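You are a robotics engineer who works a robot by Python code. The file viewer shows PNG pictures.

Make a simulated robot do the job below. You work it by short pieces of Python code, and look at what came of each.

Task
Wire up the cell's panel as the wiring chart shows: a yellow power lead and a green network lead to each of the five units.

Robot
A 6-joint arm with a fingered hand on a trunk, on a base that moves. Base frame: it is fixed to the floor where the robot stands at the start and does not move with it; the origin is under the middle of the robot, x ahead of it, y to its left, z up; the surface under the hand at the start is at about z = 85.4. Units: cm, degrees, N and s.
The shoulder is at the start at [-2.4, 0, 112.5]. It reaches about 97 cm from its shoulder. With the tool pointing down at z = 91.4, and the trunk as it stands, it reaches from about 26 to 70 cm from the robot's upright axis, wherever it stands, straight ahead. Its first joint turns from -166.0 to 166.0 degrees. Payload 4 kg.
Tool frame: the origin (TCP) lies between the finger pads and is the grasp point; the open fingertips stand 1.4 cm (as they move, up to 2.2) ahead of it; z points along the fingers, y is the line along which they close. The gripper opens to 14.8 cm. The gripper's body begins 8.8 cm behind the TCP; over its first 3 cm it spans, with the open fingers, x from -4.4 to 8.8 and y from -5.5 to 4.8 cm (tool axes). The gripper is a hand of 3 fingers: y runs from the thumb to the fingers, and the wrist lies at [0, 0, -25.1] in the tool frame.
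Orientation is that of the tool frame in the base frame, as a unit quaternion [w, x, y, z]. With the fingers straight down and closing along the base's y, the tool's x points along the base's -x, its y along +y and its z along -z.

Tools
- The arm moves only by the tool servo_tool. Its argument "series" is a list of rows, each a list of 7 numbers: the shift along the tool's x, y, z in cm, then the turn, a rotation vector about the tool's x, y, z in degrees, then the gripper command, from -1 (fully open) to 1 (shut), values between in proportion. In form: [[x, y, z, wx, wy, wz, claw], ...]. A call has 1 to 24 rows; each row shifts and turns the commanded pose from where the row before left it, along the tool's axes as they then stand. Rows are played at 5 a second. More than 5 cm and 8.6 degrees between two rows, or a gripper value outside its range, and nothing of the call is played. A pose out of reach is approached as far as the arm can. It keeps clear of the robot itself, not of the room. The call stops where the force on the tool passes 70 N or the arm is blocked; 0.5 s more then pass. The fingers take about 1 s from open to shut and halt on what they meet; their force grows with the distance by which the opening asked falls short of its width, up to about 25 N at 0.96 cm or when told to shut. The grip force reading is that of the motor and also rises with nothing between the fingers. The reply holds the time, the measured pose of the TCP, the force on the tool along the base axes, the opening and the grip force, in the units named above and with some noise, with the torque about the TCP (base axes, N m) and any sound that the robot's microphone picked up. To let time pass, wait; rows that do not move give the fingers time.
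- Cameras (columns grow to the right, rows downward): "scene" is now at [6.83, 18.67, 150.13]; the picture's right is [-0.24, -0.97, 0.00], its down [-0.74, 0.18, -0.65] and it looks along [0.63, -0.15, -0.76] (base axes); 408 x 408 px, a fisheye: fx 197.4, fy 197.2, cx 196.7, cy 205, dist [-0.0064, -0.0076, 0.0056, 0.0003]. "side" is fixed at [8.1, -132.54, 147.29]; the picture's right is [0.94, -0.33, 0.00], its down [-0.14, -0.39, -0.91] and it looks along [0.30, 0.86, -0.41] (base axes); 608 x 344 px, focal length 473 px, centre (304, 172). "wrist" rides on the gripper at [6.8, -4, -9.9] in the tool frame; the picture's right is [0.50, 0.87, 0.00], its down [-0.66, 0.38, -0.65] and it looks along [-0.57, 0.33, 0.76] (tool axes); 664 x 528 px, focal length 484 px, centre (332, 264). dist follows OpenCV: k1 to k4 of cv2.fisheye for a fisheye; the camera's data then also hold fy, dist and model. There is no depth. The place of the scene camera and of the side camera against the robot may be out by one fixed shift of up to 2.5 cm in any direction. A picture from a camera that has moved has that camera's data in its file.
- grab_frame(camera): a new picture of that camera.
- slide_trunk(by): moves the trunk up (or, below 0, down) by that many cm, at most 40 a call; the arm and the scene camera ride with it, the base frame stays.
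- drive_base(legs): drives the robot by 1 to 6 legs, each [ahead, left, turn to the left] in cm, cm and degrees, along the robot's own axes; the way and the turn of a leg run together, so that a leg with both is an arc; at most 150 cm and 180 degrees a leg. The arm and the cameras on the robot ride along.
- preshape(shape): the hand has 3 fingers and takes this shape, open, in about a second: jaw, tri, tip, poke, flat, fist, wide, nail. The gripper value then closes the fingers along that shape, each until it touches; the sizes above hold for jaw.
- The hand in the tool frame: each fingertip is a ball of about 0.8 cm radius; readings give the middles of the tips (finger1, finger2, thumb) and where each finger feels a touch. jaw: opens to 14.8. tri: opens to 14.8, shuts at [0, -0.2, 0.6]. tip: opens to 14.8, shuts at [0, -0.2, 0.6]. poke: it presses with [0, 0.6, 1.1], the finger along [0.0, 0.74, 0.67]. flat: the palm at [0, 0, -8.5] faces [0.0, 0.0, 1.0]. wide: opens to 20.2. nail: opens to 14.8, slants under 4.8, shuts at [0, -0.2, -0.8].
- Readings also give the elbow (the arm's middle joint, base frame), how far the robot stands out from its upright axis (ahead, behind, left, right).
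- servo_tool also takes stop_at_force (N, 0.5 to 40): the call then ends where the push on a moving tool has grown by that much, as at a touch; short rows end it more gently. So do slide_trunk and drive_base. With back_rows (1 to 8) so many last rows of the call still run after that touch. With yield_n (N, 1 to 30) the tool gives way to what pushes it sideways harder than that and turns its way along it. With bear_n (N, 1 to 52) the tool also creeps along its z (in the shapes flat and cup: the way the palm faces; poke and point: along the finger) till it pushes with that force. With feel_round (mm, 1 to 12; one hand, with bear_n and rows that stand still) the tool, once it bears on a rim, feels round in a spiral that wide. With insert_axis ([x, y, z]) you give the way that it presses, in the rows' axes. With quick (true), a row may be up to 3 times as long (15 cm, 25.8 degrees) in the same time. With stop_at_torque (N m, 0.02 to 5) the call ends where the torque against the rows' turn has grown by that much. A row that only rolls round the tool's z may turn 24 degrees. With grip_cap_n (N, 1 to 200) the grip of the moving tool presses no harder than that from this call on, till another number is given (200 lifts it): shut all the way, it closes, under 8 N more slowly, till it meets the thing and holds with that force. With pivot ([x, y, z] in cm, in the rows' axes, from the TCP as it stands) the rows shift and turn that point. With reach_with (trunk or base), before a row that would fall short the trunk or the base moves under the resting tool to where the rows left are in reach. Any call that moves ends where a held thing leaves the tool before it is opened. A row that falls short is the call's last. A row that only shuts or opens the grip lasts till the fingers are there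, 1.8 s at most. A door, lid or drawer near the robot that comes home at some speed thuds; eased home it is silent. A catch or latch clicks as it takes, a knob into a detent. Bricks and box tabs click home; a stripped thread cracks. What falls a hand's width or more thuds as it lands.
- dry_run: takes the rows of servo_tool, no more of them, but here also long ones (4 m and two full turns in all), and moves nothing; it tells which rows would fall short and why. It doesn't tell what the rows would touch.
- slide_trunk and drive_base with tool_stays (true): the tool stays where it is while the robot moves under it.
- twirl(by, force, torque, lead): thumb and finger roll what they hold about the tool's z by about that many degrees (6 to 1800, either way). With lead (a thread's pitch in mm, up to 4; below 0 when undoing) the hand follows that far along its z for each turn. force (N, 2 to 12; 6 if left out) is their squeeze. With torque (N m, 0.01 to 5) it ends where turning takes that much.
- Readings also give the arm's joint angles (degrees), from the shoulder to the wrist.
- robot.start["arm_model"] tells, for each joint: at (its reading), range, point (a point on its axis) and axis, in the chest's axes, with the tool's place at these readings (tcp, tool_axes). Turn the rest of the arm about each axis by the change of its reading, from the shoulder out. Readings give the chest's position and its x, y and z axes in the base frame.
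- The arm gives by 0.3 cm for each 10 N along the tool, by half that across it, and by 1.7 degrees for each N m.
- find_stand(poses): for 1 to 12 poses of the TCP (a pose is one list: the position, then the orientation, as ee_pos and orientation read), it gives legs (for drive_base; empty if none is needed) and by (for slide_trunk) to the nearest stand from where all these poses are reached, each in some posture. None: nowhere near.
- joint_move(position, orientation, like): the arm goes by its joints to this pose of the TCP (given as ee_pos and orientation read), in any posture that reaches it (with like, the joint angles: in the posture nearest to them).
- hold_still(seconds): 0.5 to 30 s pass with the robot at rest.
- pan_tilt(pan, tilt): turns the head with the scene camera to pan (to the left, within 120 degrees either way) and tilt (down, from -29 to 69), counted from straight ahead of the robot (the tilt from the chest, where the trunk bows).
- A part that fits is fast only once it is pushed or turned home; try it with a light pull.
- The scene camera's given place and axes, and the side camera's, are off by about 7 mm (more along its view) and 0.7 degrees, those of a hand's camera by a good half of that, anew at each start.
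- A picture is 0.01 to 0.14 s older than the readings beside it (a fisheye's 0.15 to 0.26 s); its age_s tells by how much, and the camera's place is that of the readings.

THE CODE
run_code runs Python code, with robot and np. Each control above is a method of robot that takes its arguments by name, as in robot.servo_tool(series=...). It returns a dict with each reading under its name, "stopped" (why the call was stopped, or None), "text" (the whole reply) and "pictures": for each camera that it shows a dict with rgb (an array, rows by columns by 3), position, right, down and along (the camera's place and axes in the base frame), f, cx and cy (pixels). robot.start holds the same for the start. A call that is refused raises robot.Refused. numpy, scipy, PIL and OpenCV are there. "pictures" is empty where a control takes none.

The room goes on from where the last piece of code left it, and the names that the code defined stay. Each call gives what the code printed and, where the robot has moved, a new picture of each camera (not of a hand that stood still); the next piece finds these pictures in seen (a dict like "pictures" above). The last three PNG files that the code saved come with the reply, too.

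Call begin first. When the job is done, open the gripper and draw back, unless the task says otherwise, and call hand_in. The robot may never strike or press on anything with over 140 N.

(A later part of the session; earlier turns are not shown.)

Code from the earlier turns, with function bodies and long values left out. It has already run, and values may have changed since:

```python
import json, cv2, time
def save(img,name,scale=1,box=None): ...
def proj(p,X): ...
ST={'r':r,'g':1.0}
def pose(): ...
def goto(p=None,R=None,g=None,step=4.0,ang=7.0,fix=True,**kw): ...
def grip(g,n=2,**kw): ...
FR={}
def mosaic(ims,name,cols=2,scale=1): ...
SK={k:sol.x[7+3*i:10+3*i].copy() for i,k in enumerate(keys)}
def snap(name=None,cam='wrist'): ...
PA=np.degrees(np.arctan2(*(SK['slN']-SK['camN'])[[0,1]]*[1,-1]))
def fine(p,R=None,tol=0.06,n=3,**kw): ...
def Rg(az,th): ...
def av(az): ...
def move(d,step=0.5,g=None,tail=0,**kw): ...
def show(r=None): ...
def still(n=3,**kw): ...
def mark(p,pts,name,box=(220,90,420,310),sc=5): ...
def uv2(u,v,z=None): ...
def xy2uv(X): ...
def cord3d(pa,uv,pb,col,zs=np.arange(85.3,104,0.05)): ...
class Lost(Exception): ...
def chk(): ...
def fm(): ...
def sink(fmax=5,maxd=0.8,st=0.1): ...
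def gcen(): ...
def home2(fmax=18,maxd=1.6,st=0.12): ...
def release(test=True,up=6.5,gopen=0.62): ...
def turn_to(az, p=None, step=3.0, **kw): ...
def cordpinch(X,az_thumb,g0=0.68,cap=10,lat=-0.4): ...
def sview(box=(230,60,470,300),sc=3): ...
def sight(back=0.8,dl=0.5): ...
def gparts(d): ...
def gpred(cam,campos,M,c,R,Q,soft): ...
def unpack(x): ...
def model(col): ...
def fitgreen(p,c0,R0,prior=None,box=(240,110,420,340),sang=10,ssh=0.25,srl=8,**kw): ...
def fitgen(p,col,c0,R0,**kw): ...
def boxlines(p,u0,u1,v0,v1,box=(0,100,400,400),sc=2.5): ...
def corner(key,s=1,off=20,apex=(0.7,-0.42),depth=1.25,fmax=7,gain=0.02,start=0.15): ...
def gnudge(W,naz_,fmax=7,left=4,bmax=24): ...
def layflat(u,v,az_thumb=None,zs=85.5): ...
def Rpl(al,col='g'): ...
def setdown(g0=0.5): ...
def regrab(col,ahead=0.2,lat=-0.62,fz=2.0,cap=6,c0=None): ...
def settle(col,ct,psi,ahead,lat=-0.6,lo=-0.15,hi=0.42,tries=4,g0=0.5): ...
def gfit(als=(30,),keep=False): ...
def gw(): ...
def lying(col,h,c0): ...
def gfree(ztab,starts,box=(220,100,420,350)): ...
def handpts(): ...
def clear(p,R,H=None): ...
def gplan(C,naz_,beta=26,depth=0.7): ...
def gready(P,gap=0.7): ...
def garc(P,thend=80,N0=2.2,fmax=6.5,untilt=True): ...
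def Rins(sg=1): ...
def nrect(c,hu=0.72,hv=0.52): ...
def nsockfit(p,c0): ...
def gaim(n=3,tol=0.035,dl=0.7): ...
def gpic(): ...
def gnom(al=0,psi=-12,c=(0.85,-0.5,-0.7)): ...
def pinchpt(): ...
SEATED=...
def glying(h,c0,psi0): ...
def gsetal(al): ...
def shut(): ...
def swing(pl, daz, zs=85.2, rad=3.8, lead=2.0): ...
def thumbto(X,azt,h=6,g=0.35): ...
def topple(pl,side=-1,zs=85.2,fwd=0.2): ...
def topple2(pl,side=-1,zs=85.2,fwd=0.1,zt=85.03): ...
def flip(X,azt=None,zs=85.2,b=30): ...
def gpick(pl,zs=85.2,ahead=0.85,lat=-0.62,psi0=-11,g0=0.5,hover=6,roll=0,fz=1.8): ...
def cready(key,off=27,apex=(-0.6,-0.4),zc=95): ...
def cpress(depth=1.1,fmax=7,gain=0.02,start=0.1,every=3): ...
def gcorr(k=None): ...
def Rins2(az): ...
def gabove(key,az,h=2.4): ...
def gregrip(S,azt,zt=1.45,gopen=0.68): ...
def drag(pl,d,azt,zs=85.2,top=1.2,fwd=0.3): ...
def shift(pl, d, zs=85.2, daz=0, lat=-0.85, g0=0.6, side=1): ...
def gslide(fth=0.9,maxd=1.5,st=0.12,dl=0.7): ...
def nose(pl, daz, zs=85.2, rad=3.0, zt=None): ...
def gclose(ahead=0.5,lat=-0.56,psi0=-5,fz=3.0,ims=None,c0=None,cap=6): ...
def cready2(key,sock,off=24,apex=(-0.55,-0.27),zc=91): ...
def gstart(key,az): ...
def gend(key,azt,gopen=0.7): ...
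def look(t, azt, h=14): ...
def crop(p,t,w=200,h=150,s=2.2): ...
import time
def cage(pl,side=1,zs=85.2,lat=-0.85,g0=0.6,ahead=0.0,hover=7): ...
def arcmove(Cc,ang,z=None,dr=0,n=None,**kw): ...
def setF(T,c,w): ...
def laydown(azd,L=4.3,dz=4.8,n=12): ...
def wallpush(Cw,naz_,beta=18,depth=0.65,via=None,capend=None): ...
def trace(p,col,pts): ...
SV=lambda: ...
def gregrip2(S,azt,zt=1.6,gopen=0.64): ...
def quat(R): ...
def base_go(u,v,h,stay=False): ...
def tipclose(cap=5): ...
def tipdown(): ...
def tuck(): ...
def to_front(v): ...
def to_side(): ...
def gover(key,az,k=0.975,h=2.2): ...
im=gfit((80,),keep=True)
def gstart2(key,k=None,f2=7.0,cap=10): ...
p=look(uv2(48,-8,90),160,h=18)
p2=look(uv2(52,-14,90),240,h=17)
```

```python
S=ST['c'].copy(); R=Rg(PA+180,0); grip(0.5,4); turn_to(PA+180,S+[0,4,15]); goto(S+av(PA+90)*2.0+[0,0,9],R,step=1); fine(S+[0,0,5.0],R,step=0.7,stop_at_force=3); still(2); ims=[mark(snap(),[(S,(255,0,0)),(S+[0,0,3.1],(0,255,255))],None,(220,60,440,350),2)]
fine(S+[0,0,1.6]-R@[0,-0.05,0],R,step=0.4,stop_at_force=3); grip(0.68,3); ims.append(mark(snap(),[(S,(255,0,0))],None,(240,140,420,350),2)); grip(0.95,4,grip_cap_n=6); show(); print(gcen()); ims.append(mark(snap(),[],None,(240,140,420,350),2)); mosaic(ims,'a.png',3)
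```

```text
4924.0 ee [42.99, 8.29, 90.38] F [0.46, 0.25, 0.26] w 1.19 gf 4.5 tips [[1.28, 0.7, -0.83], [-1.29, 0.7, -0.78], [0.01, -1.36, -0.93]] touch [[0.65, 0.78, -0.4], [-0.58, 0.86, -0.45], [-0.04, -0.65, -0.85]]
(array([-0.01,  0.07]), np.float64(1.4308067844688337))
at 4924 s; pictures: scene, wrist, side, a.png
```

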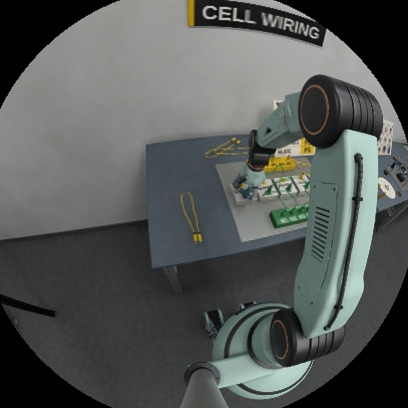

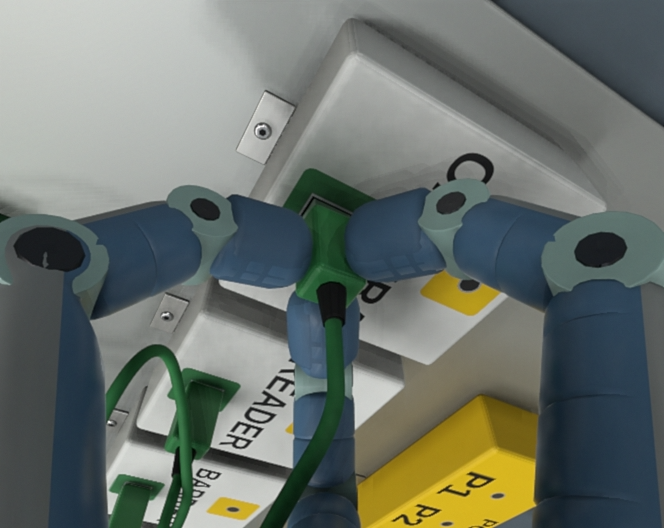

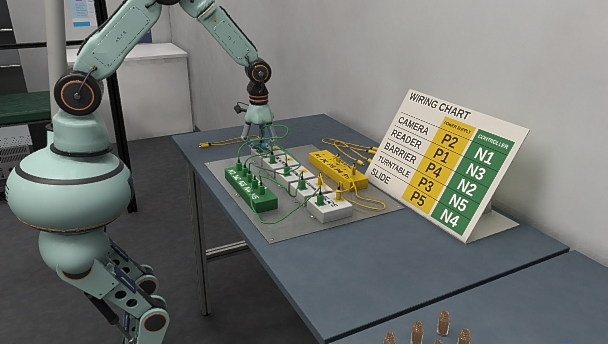

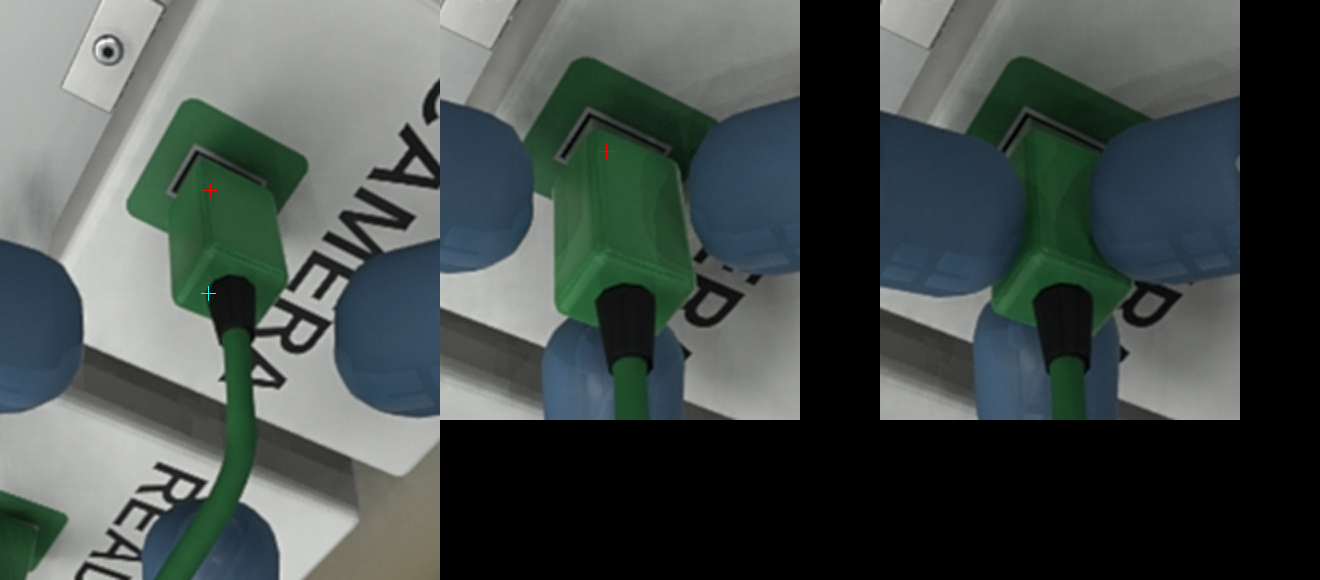

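```python
R=pose()[1]; B2=(240,140,420,350); move(R@[-0.08,-0.2,0]+[0,0,0.05],0.1,tail=3); print(np.round(R.T@fm(),1)); grip(0.72,2); grip(0.95,3,grip_cap_n=6); print(gcen(),np.round(R.T@fm(),1)); ims=[mark(snap(),[],None,B2,2)]
move([0,0,-0.12],0.12,tail=2); grip(1.0,3,grip_cap_n=21); h=home2(fmax=22,maxd=1.5); ims.append(mark(snap(),[],None,B2,2)); print(h); mosaic(ims,'a.png',2)
```

```text
[ 1.7  2.  -0.4]
(array([0.12, 0.14]), np.float64(1.3861643855730683)) [ 0.8  0.6 -0.2]
1.63 [1.7 0.5 2.7] d0.0; 1.55 [1.4 2.5 5.5] d0.2; 1.52 [1.4 1.4 7.1] d0.2; 1.63 [0.9 0.5 9.5] d0.2; 1.58 [ 0.3  0.1 12.1] d0.2; 1.43 [ 0.1  0.2 13.8] d0.1; 1.27 [-0.4  0.1 16.5] d0.1; 1.34 [ 1.6 -0.3 16.3] d0.2; 0.93 [-0.5 -0.1 12.5] d0.2['heard: snap']; 0.92 [-1.3 -0.4 14.8] d0.2
4938.9 ee [42.89, 8.33, 89.68] F [-1.27, -0.42, 14.81] w 1.24 gf 21.2 tips [[1.47, 0.8, -1.01], [-1.2, 0.67, -0.88], [0.03, -1.25, -0.86]] touch [[0.8, 0.74, -0.2], [-0.52, 0.66, -0.35], [0.3, -0.59, -0.39]]
True
at 4939 s; pictures: scene, wrist, side, a.png
```

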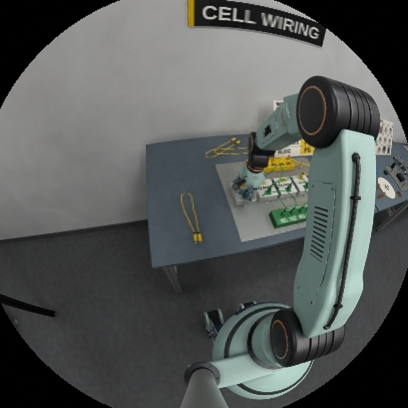

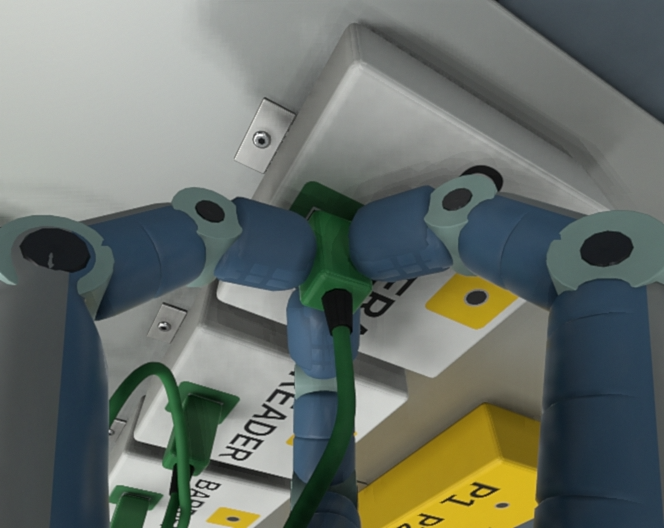

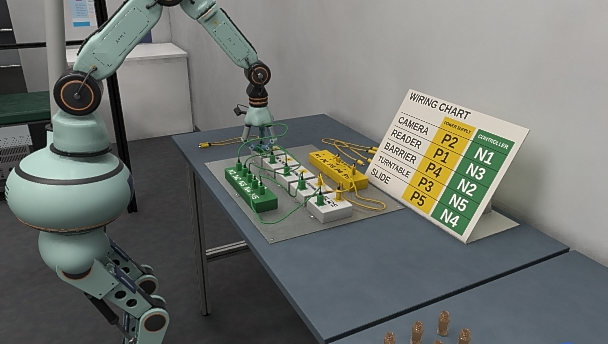

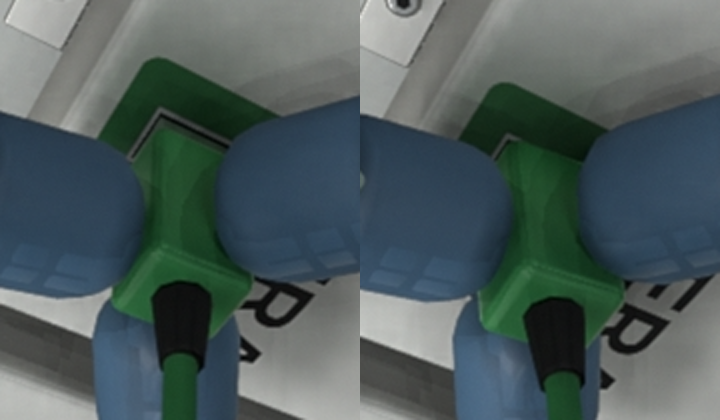

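```python
ok=release(gopen=0.62); print(ok); SEATED.append('camN'); i0=mark(snap(),[],None,(220,20,440,250),3); grip(0.2,3); move([0,0,8],1.0,stop_at_force=2,tail=1); grip(0.0,3)
p=look(SK['camN'],250,h=14); i1=crop(p,SK['camN']+[0,-3,0],150,110,3); mosaic([i0,i1],'a.png',2); save(sview((225,110,305,190),10),'b.png')
```

```text
pull 1.15 [-2.1   0.02 -2.93]
4953.3 ee [42.94, 8.19, 96.35] F [0.11, 0.01, -0.19] w 2.67 gf 0.2 tips [[1.92, 1.09, -0.85], [-1.89, 1.1, -0.79], [0.03, -2.22, -0.86]] touch None
True
at 4962 s; pictures: scene, wrist, side, a.png, b.png
```

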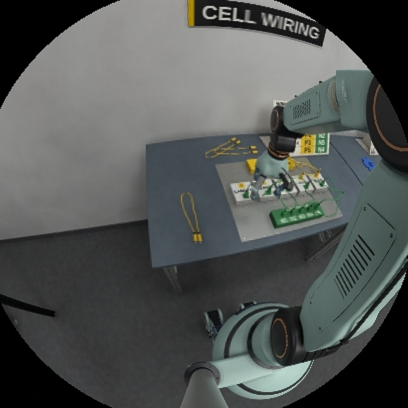

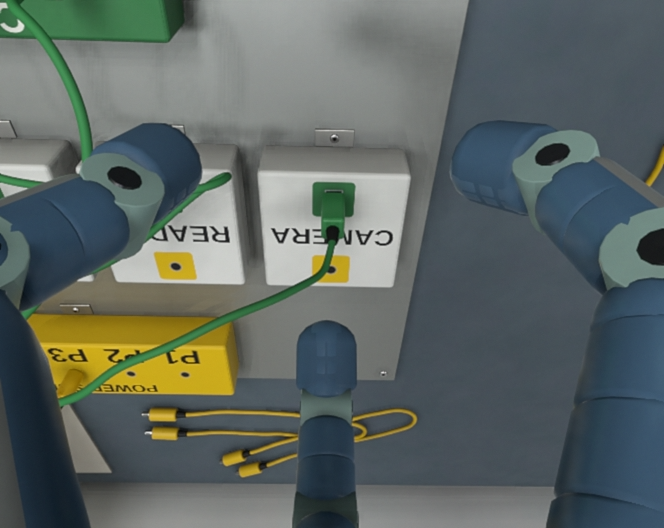

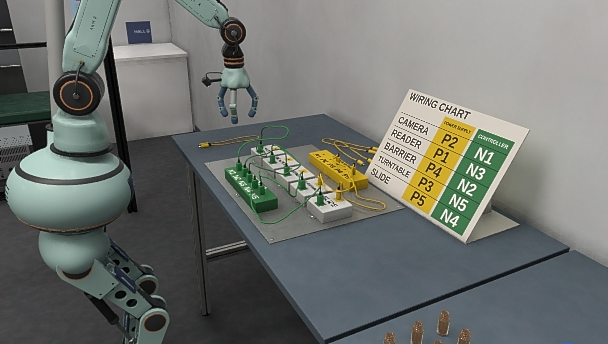

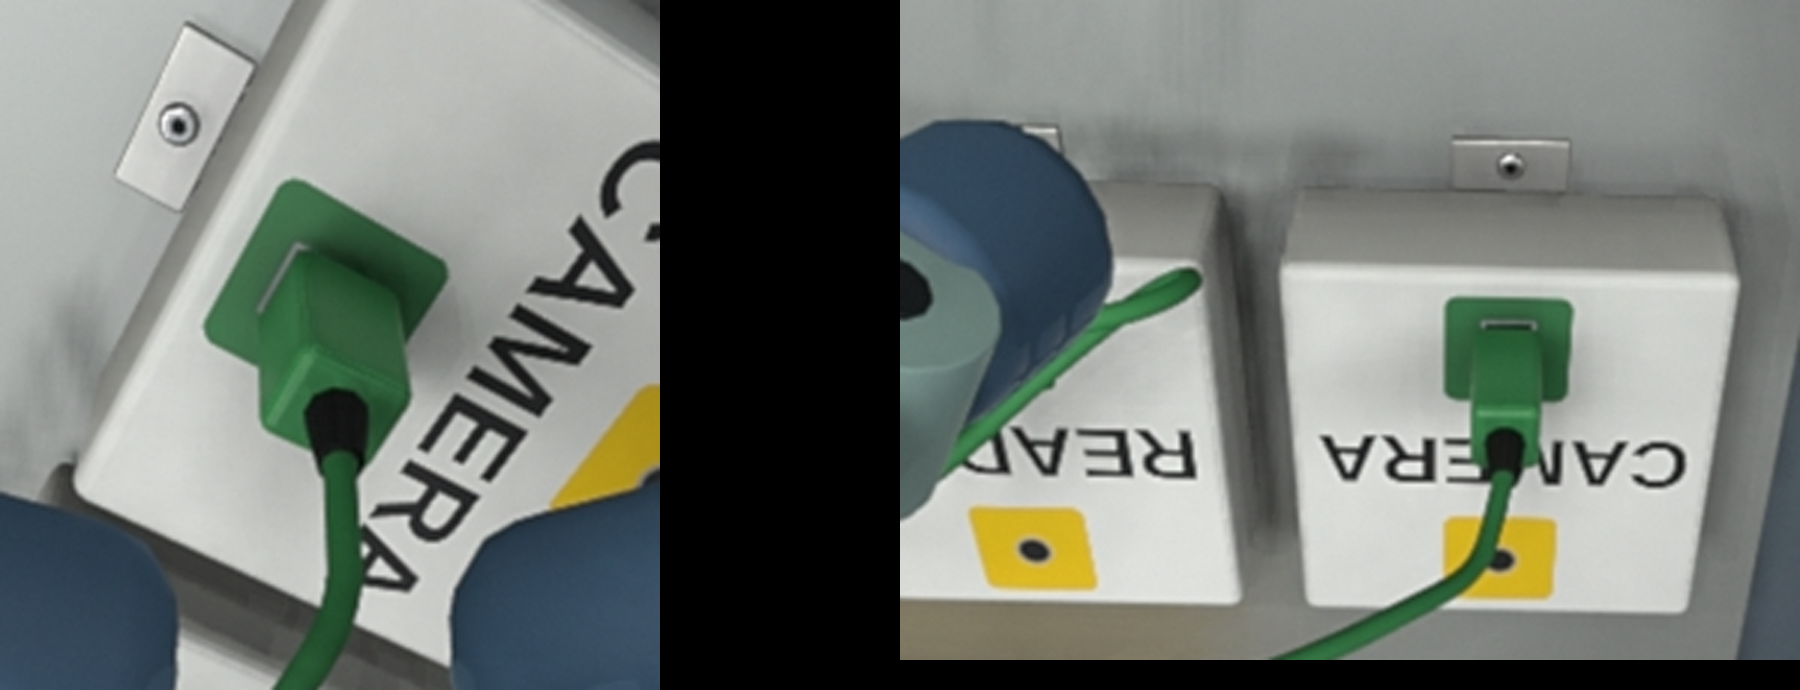

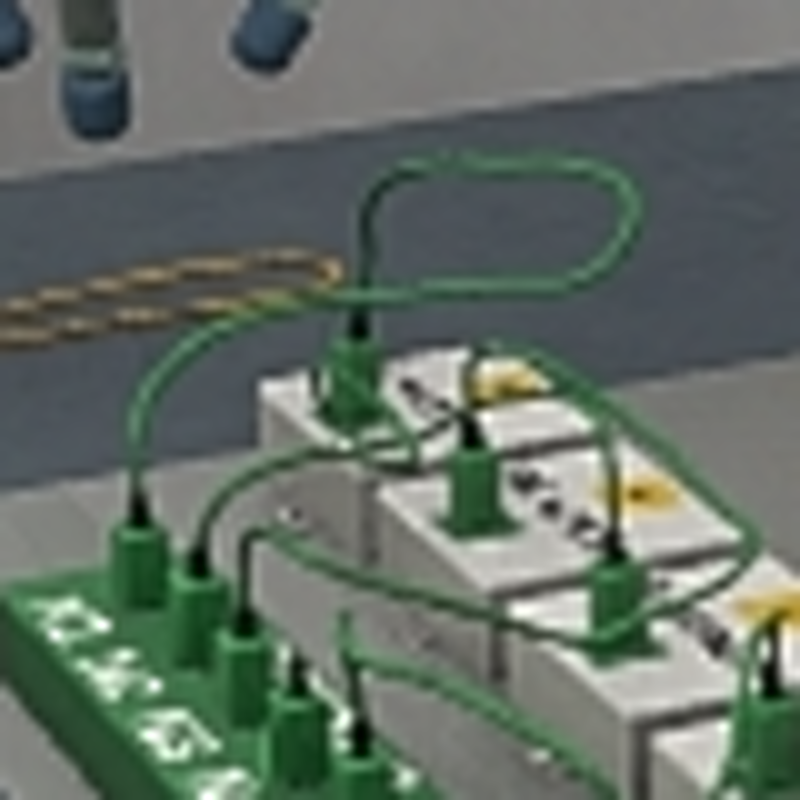

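```python
import inspect
show()
r=robot.grab_frame(camera='scene'); 
from PIL import Image
im=r['pictures']['scene']['rgb']; save(cv2.resize(im,None,fx=2.4,fy=2.4,interpolation=cv2.INTER_CUBIC),'s.png')
r=robot.grab_frame(camera='side'); im=r['pictures']['side']['rgb']; save(cv2.resize(im,None,fx=2,fy=2,interpolation=cv2.INTER_CUBIC),'sd.png')
save(snap()['rgb'],'a.png')
```

```text
4962.2 ee [35.54, 6.64, 102.59] F [-0.37, -0.07, 0.48] w 7.33 gf 0.1 tips [[3.86, 2.2, 0.63], [-3.92, 2.17, 0.61], [0.01, -4.46, 0.59]] touch None
at 4962 s; pictures: s.png, sd.png, a.png
```

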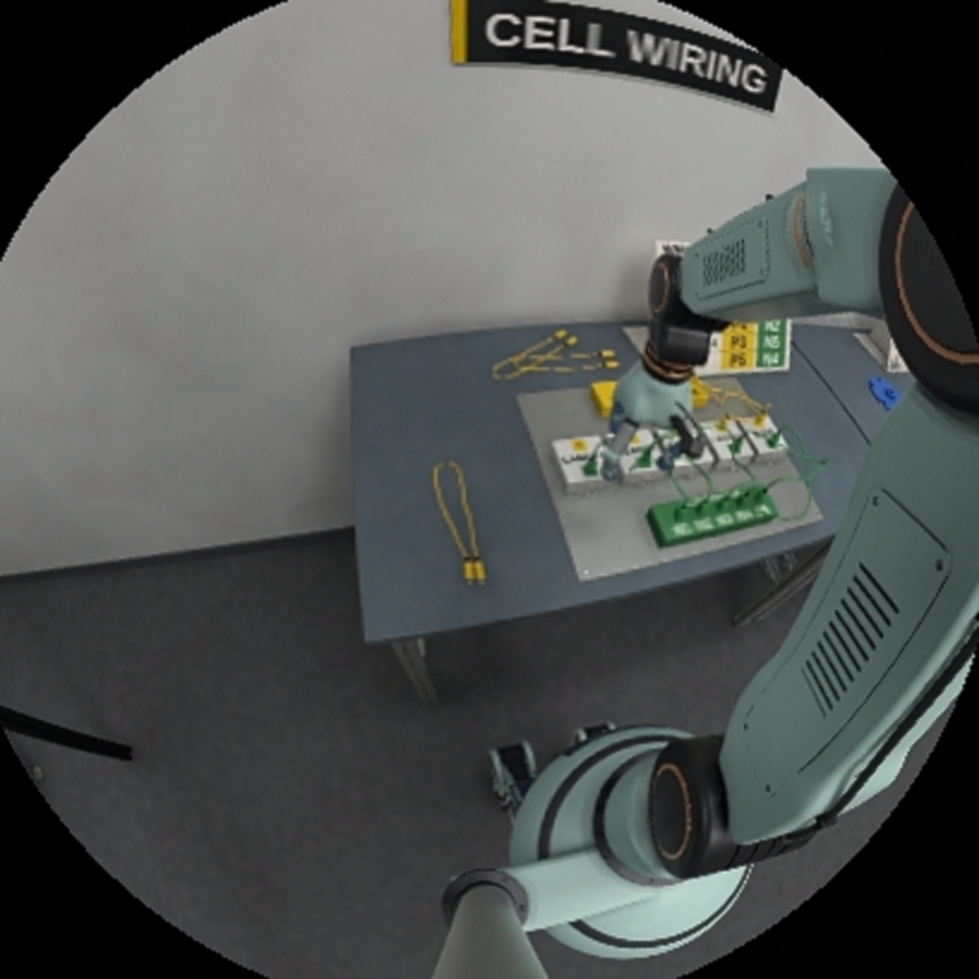

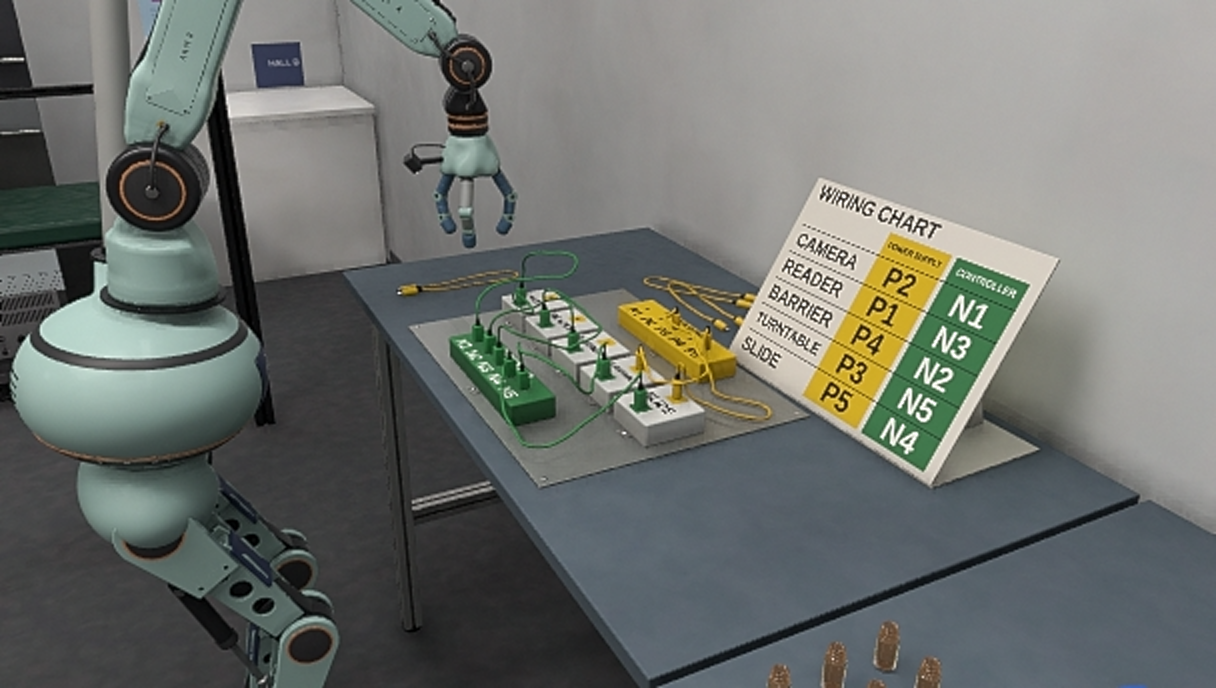

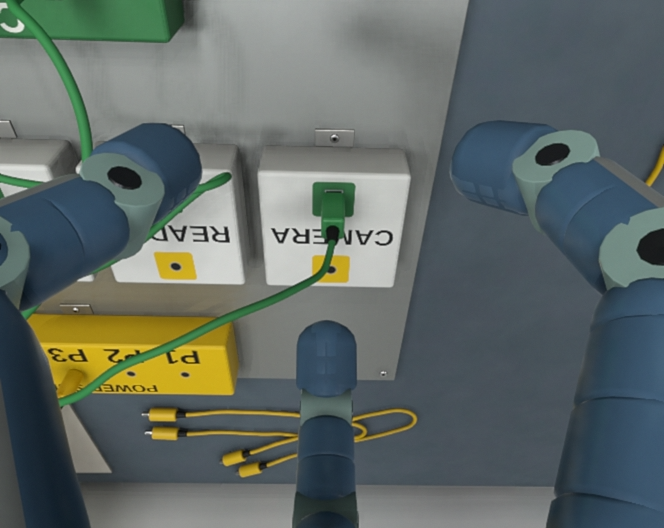

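```python
t=SK['camN']+[0,0,1]
p1=look(t,PA+250,12); FR['c1']=p1
ims=[mark(p1,[],None,tuple(int(x) for x in np.r_[np.ravel(proj(p1,t))[:2]-60,np.ravel(proj(p1,t))[:2]+60]),4)]
p2=look(t,PA+150,12); FR['c2']=p2
ims.append(mark(p2,[],None,tuple(int(x) for x in np.r_[np.ravel(proj(p2,t))[:2]-60,np.ravel(proj(p2,t))[:2]+60]),4))
mosaic(ims,'a.png',2); save(p1['rgb'],'b.png'); save(p2['rgb'],'c.png'); show()
```

```text
goto err 0.3320693622991443 0.35104913935324566
goto err 0.3225473637061784 0.4279551114160657
4967.6 ee [41.71, 14.31, 101.55] F [-0.32, 0.49, -0.06] w 7.33 gf 0.1 tips [[3.86, 2.2, 0.63], [-3.92, 2.17, 0.61], [0.01, -4.46, 0.59]] touch None
at 4968 s; pictures: scene, wrist, side, a.png, b.png, c.png
```

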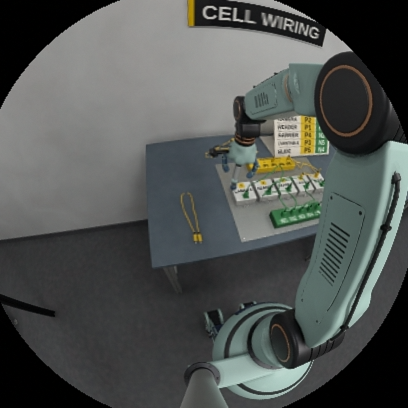

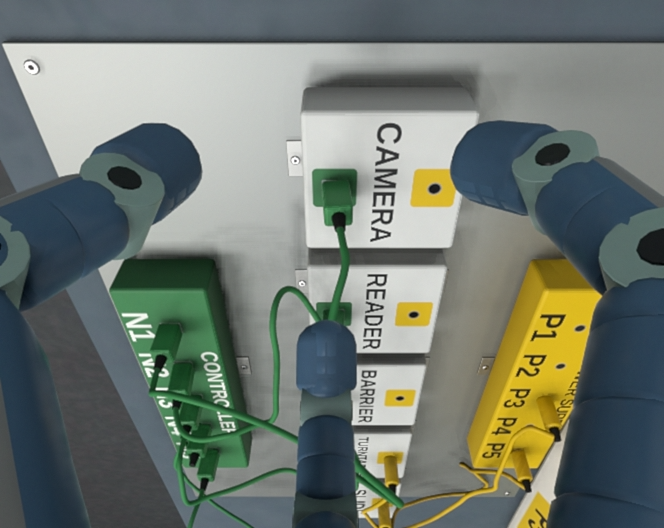

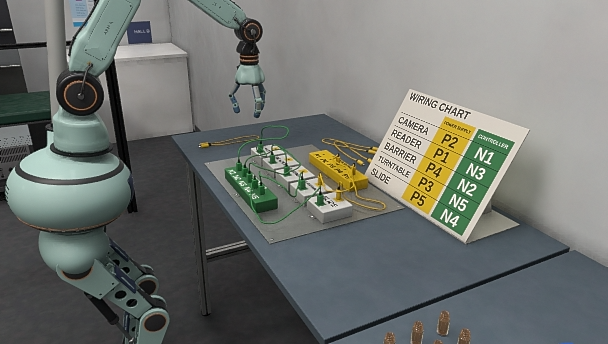

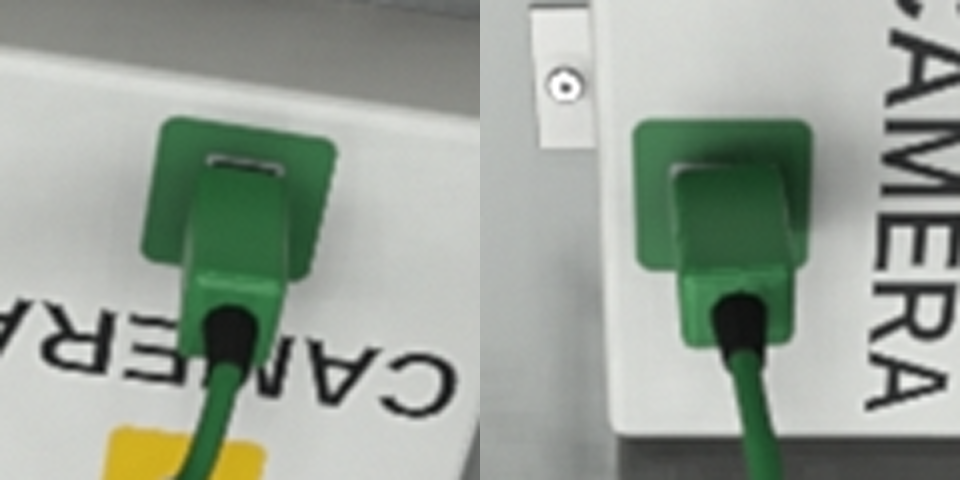

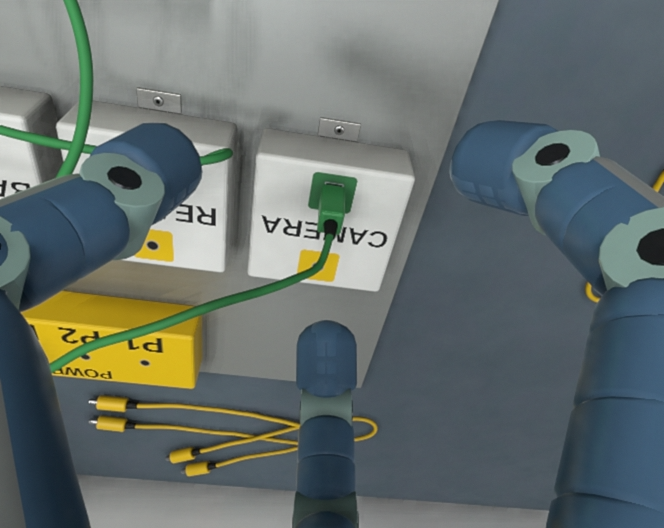

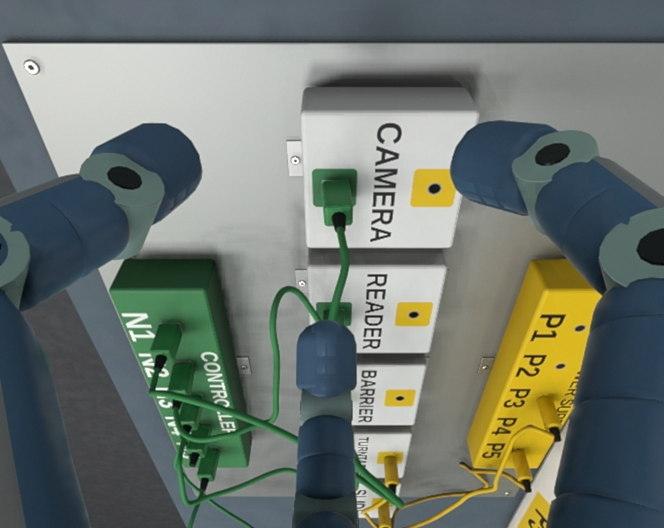

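```python
p1,p2=FR['c1'],FR['c2']
for uv in trace(p1,'g',[(325,258),(300,280),(250,300),(200,316),(150,332),(100,349),(60,366)]):
    print(np.round(uv),[(np.round(xy2uv(np.array(x)),1).tolist(),x[2],w) for x,w in cord3d(p1,uv,p2,'g') if x[2]>92])
for uv in trace(p2,'g',[(170,394),(210,404),(250,420),(285,437),(370,475),(398,502)]):
    print(np.round(uv),[(np.round(xy2uv(np.array(x)),1).tolist(),x[2],w) for x,w in cord3d(p2,uv,p1,'g') if x[2]>92])
save(sview((200,100,380,230),6),'a.png')
```

```text
[322. 258.] [([44.1, 2.1], 93.87, np.float64(0.35)), ([42.1, 1.8], 96.32, np.float64(0.15)), ([41.0, 1.6], 97.65, np.float64(0.2)), ([39.2, 1.4], 99.77, np.float64(0.15)), ([38.2, 1.3], 100.92, np.float64(0.95)), ([37.5, 1.2], 101.75, np.float64(0.3))]
[299. 277.] [([43.3, 1.0], 96.37, np.float64(1.15)), ([41.1, 0.8], 98.72, np.float64(0.15)), ([39.4, 0.7], 100.55, np.float64(0.1)), ([38.5, 0.6], 101.52, np.float64(0.85)), ([37.9, 0.6], 102.2, np.float64(0.1)), ([37.7, 0.6], 102.42, np.float64(0.05))]
[249. 296.] [([41.1, -0.9], 100.02, np.float64(0.15)), ([40.1, -0.8], 100.97, np.float64(0.25)), ([39.1, -0.7], 101.95, np.float64(1.4)), ([38.1, -0.6], 102.92, np.float64(0.05)), ([37.8, -0.6], 103.2, np.float64(0.1))]
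[199. 311.] [([41.4, -2.4], 100.65, np.float64(0.1)), ([39.8, -2.1], 102.1, np.float64(0.3)), ([38.4, -1.8], 103.35, np.float64(0.1)), ([38.0, -1.7], 103.77, np.float64(0.05))]
[150. 328.] [([41.4, -3.8], 101.6, np.float64(0.1)), ([39.1, -3.0], 103.52, np.float64(0.05))]
[ 99. 344.] [([44.7, -6.4], 99.92, np.float64(0.15)), ([39.9, -4.4], 103.57, np.float64(0.05))]
[ 59. 363.] [([45.6, -7.8], 100.35, np.float64(0.4))]
[171. 394.] [([34.1, -7.2], 95.47, np.float64(0.25)), ([37.3, 1.0], 100.9, np.float64(0.0)), ([37.4, 1.3], 101.07, np.float64(0.05))]
[209. 405.] [([36.6, -6.9], 96.37, np.float64(0.25)), ([38.8, 0.7], 101.17, np.float64(0.05))]
[250. 421.] [([38.6, -9.0], 96.1, np.float64(0.4)), ([38.8, -7.6], 96.97, np.float64(0.15)), ([40.1, -0.9], 100.95, np.float64(0.1))]
[285. 434.] [([41.5, -2.4], 100.65, np.float64(0.1))]
[368. 477.] [([45.4, -7.5], 100.2, np.float64(0.1))]
[396. 501.] []
at 4968 s; pictures: a.png
```

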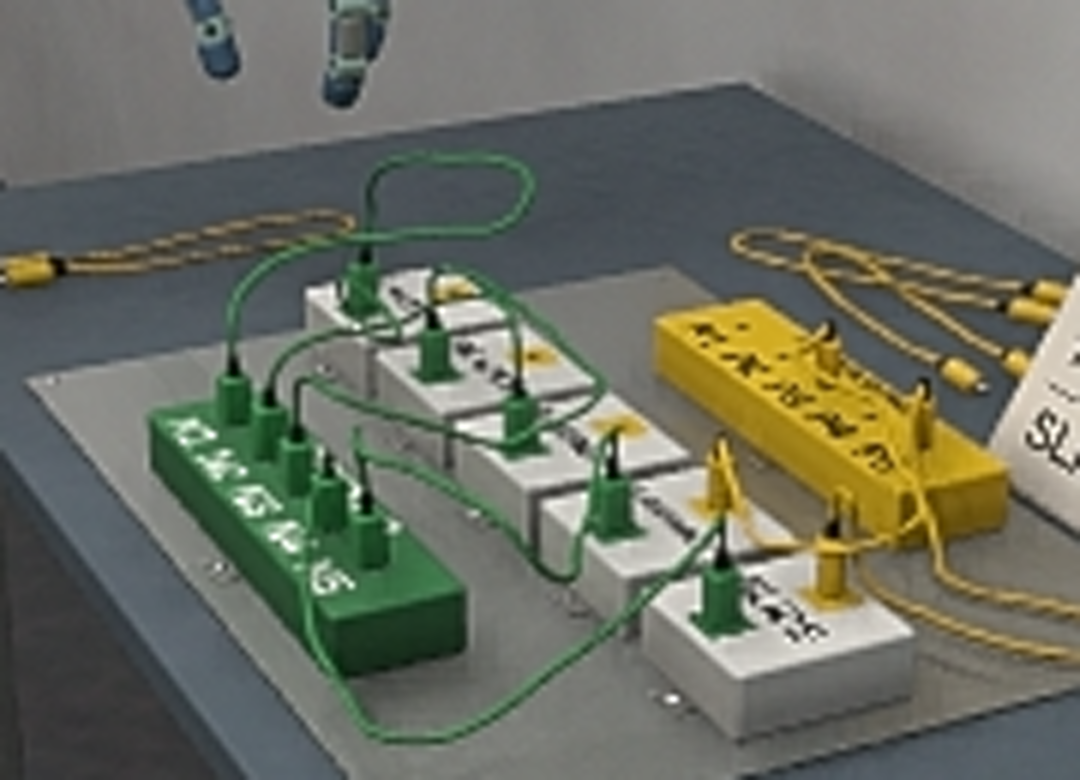

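```python
X=uv2(44.7,-6.4,99.9)
move([0,0,6],2)
ims=cordpinch(X,PA+205,g0=0.55); mosaic(ims,'a.png',2); save(sview((200,80,380,210),5),'b.png')
```

```text
4978.0 ee [45.47, -0.25, 100.5] F [-0.11, 0.14, 0.13] w 3.37 gf 0.1 tips [[2.11, 1.16, 0.61], [-2.13, 1.24, 0.6], [0.04, -2.49, 0.61]] touch None
at 4978 s; pictures: scene, wrist, side, a.png, b.png
```

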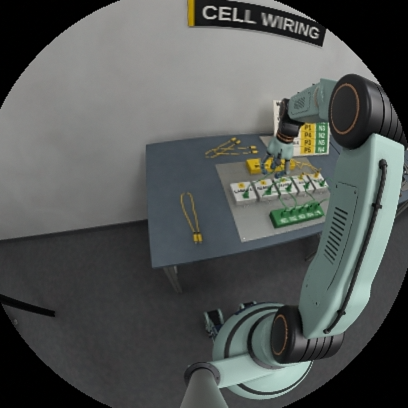

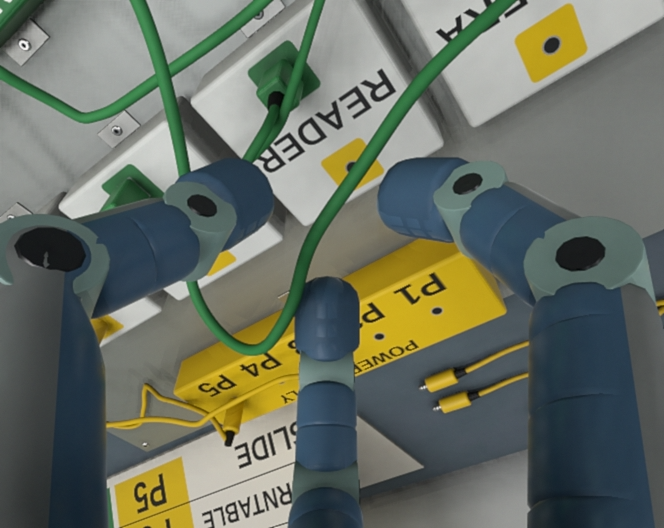

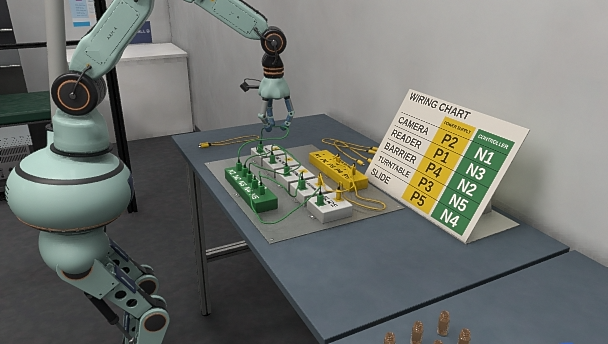

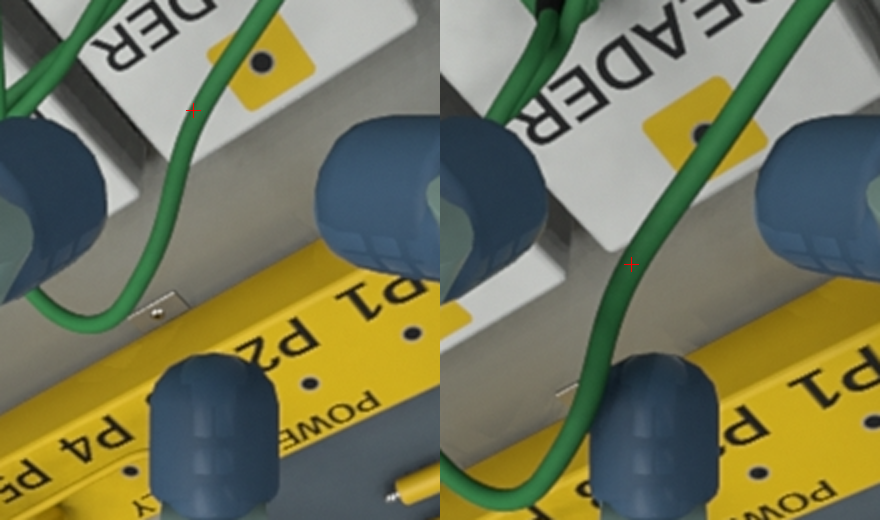

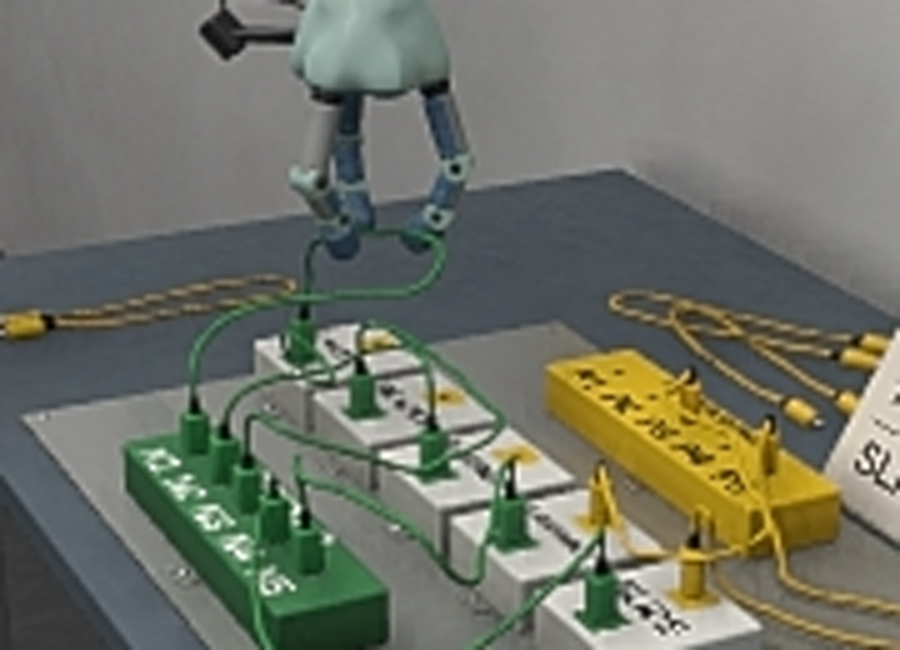

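```python
move([0,0,0.3],0.3,tail=1)
grip(1.0,6,grip_cap_n=6); show(); ims=[mark(snap(),[],None,(220,100,440,360),2)]
p0,R0=pose()
for u,v,z in [(42.5,-4.2,102.5),(39.7,-1.4,103.3),(36.8,1.5,102.3),(34.3,4.0,99.6),(33.2,5.1,96.5)]:
    r=goto(uv2(u,v,z),R0,step=0.8,stop_at_force=2.5); print(r['stopped'],np.round(r['contact_force'],1),r['touch'])
    if r['stopped']: break
ims.append(mark(snap(),[],None,(220,100,440,360),2)); mosaic(ims,'a.png',2); save(sview((200,80,380,210),5),'b.png'); show()
```

```text
4980.7 ee [45.65, -0.3, 100.71] F [0.26, 0.24, -0.06] w 0.02 gf 6.0 tips [[0.69, 0.51, 0.67], [-0.79, 0.51, 0.71], [-0.04, -0.8, 0.68]] touch None
Traceback (most recent call last):
  File "code382", line 5, in <module>
    r=goto(uv2(u,v,z),R0,step=0.8,stop_at_force=2.5); print(r['stopped'],np.round(r['contact_force'],1),r['touch'])
                                                                                                        ~^^^^^^^^^
KeyError: 'touch'
at 4983 s; pictures: scene, wrist, side
```

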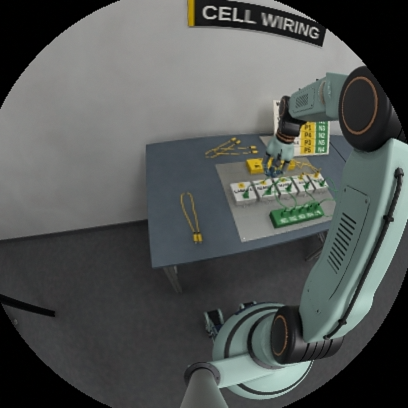

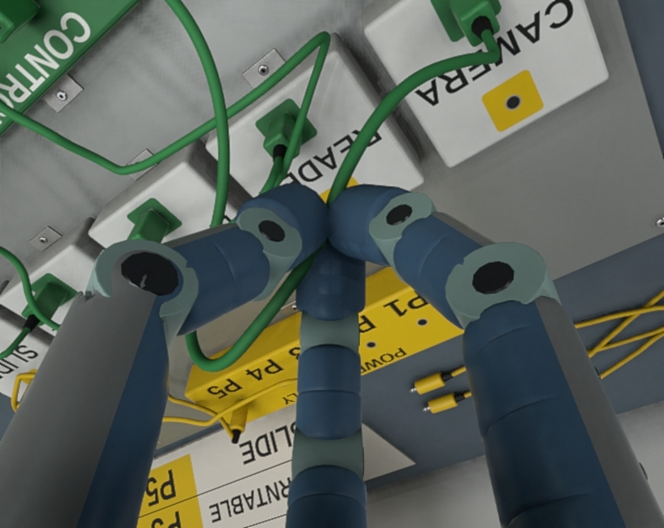

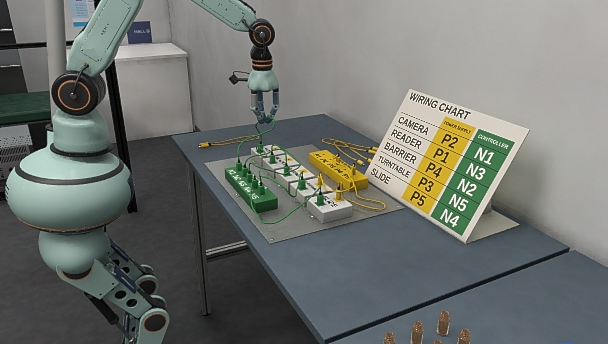

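```python
move([0,0,2],1); grip(0.5,4); 
goto(p0+[0,0,4],R0); still(2); pa=snap()
goto(p0+[0,0,-1.7],R0,step=0.8,stop_at_force=2.5); still(2); pb=snap()
mosaic([mark(pa,[],None,(180,80,480,380),1.6),mark(pb,[],None,(180,80,480,380),1.6)],'a.png',2); save(sview((200,80,380,210),5),'b.png'); show()
```

```text
goto err 0.3313608305156182 0.5125879312821473
4989.5 ee [45.48, -0.57, 99.0] F [0.31, 0.05, 0.03] w 3.68 gf 0.1 tips [[2.38, 1.37, 0.55], [-2.3, 1.26, 0.55], [0.04, -2.64, 0.61]] touch None
at 4990 s; pictures: scene, wrist, side, a.png, b.png
```

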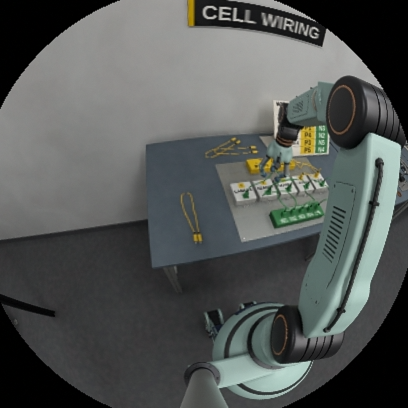

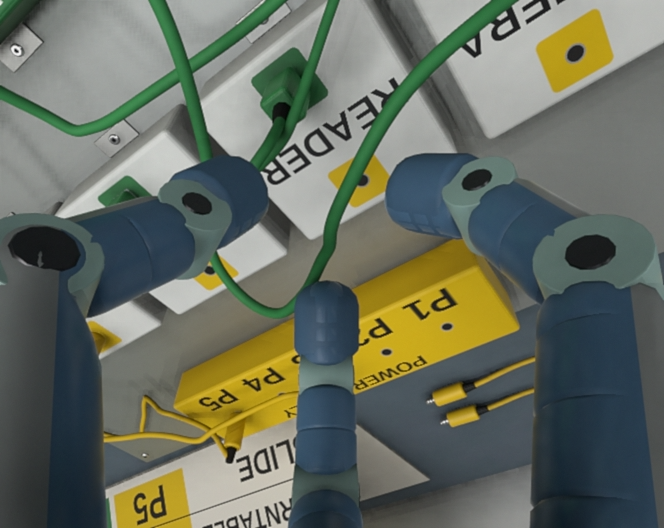

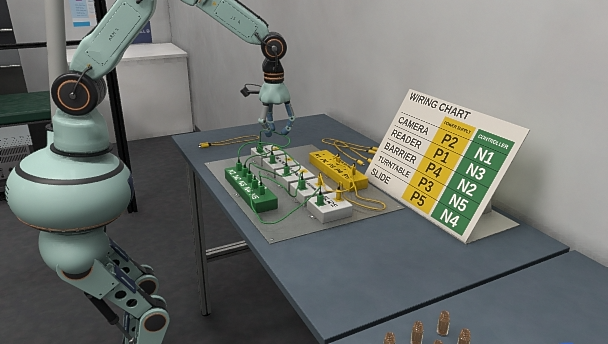

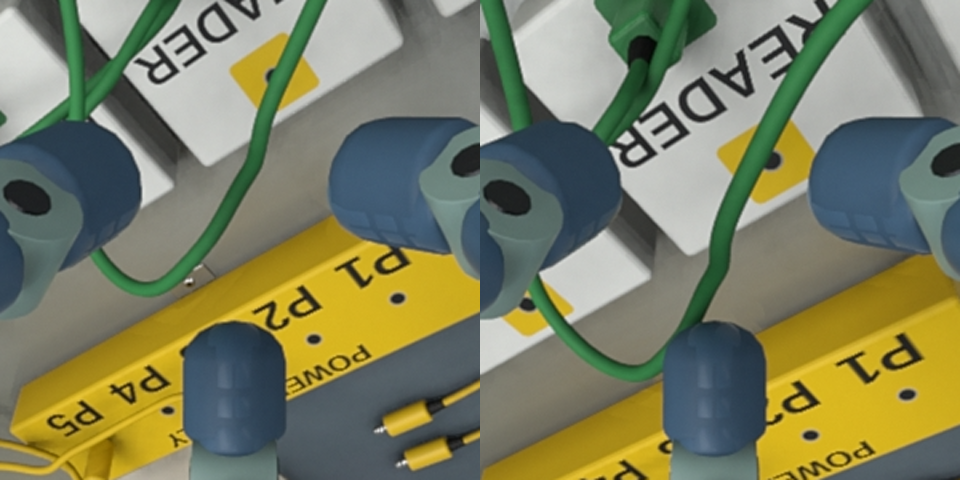

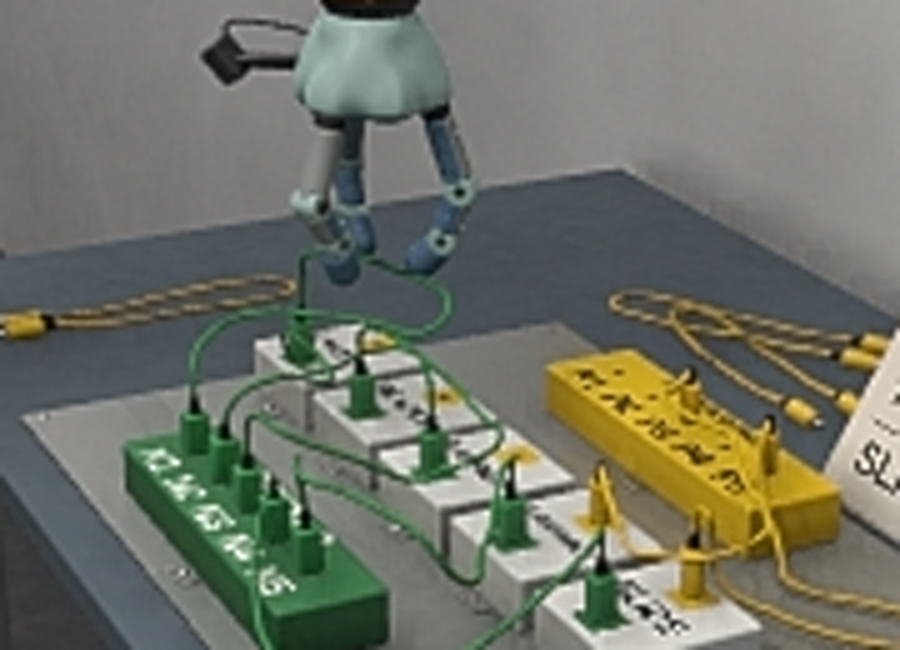

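```python
move([0,0,3.5],1); grip(0.42,3); R1=Rg(PA+205+15,0)
p1_=p0+R0@[0,0.9,0]
goto(p1_+[0,0,2],R1); still(2); pa=snap()
goto(p1_+[0,0,-2.4],R1,step=0.8,stop_at_force=2.5); still(2); pb=snap()
mosaic([mark(pa,[],None,(180,80,480,380),1.6),mark(pb,[],None,(180,80,480,380),1.6)],'a.png',2); save(sview((200,80,380,210),5),'b.png'); show()
```

```text
4995.9 ee [46.46, 0.16, 98.48] F [0.11, -0.36, -0.05] w 4.22 gf 0.0 tips [[2.49, 1.49, 0.66], [-2.56, 1.54, 0.68], [0.05, -2.93, 0.6]] touch None
at 4996 s; pictures: scene, wrist, side, a.png, b.png
```

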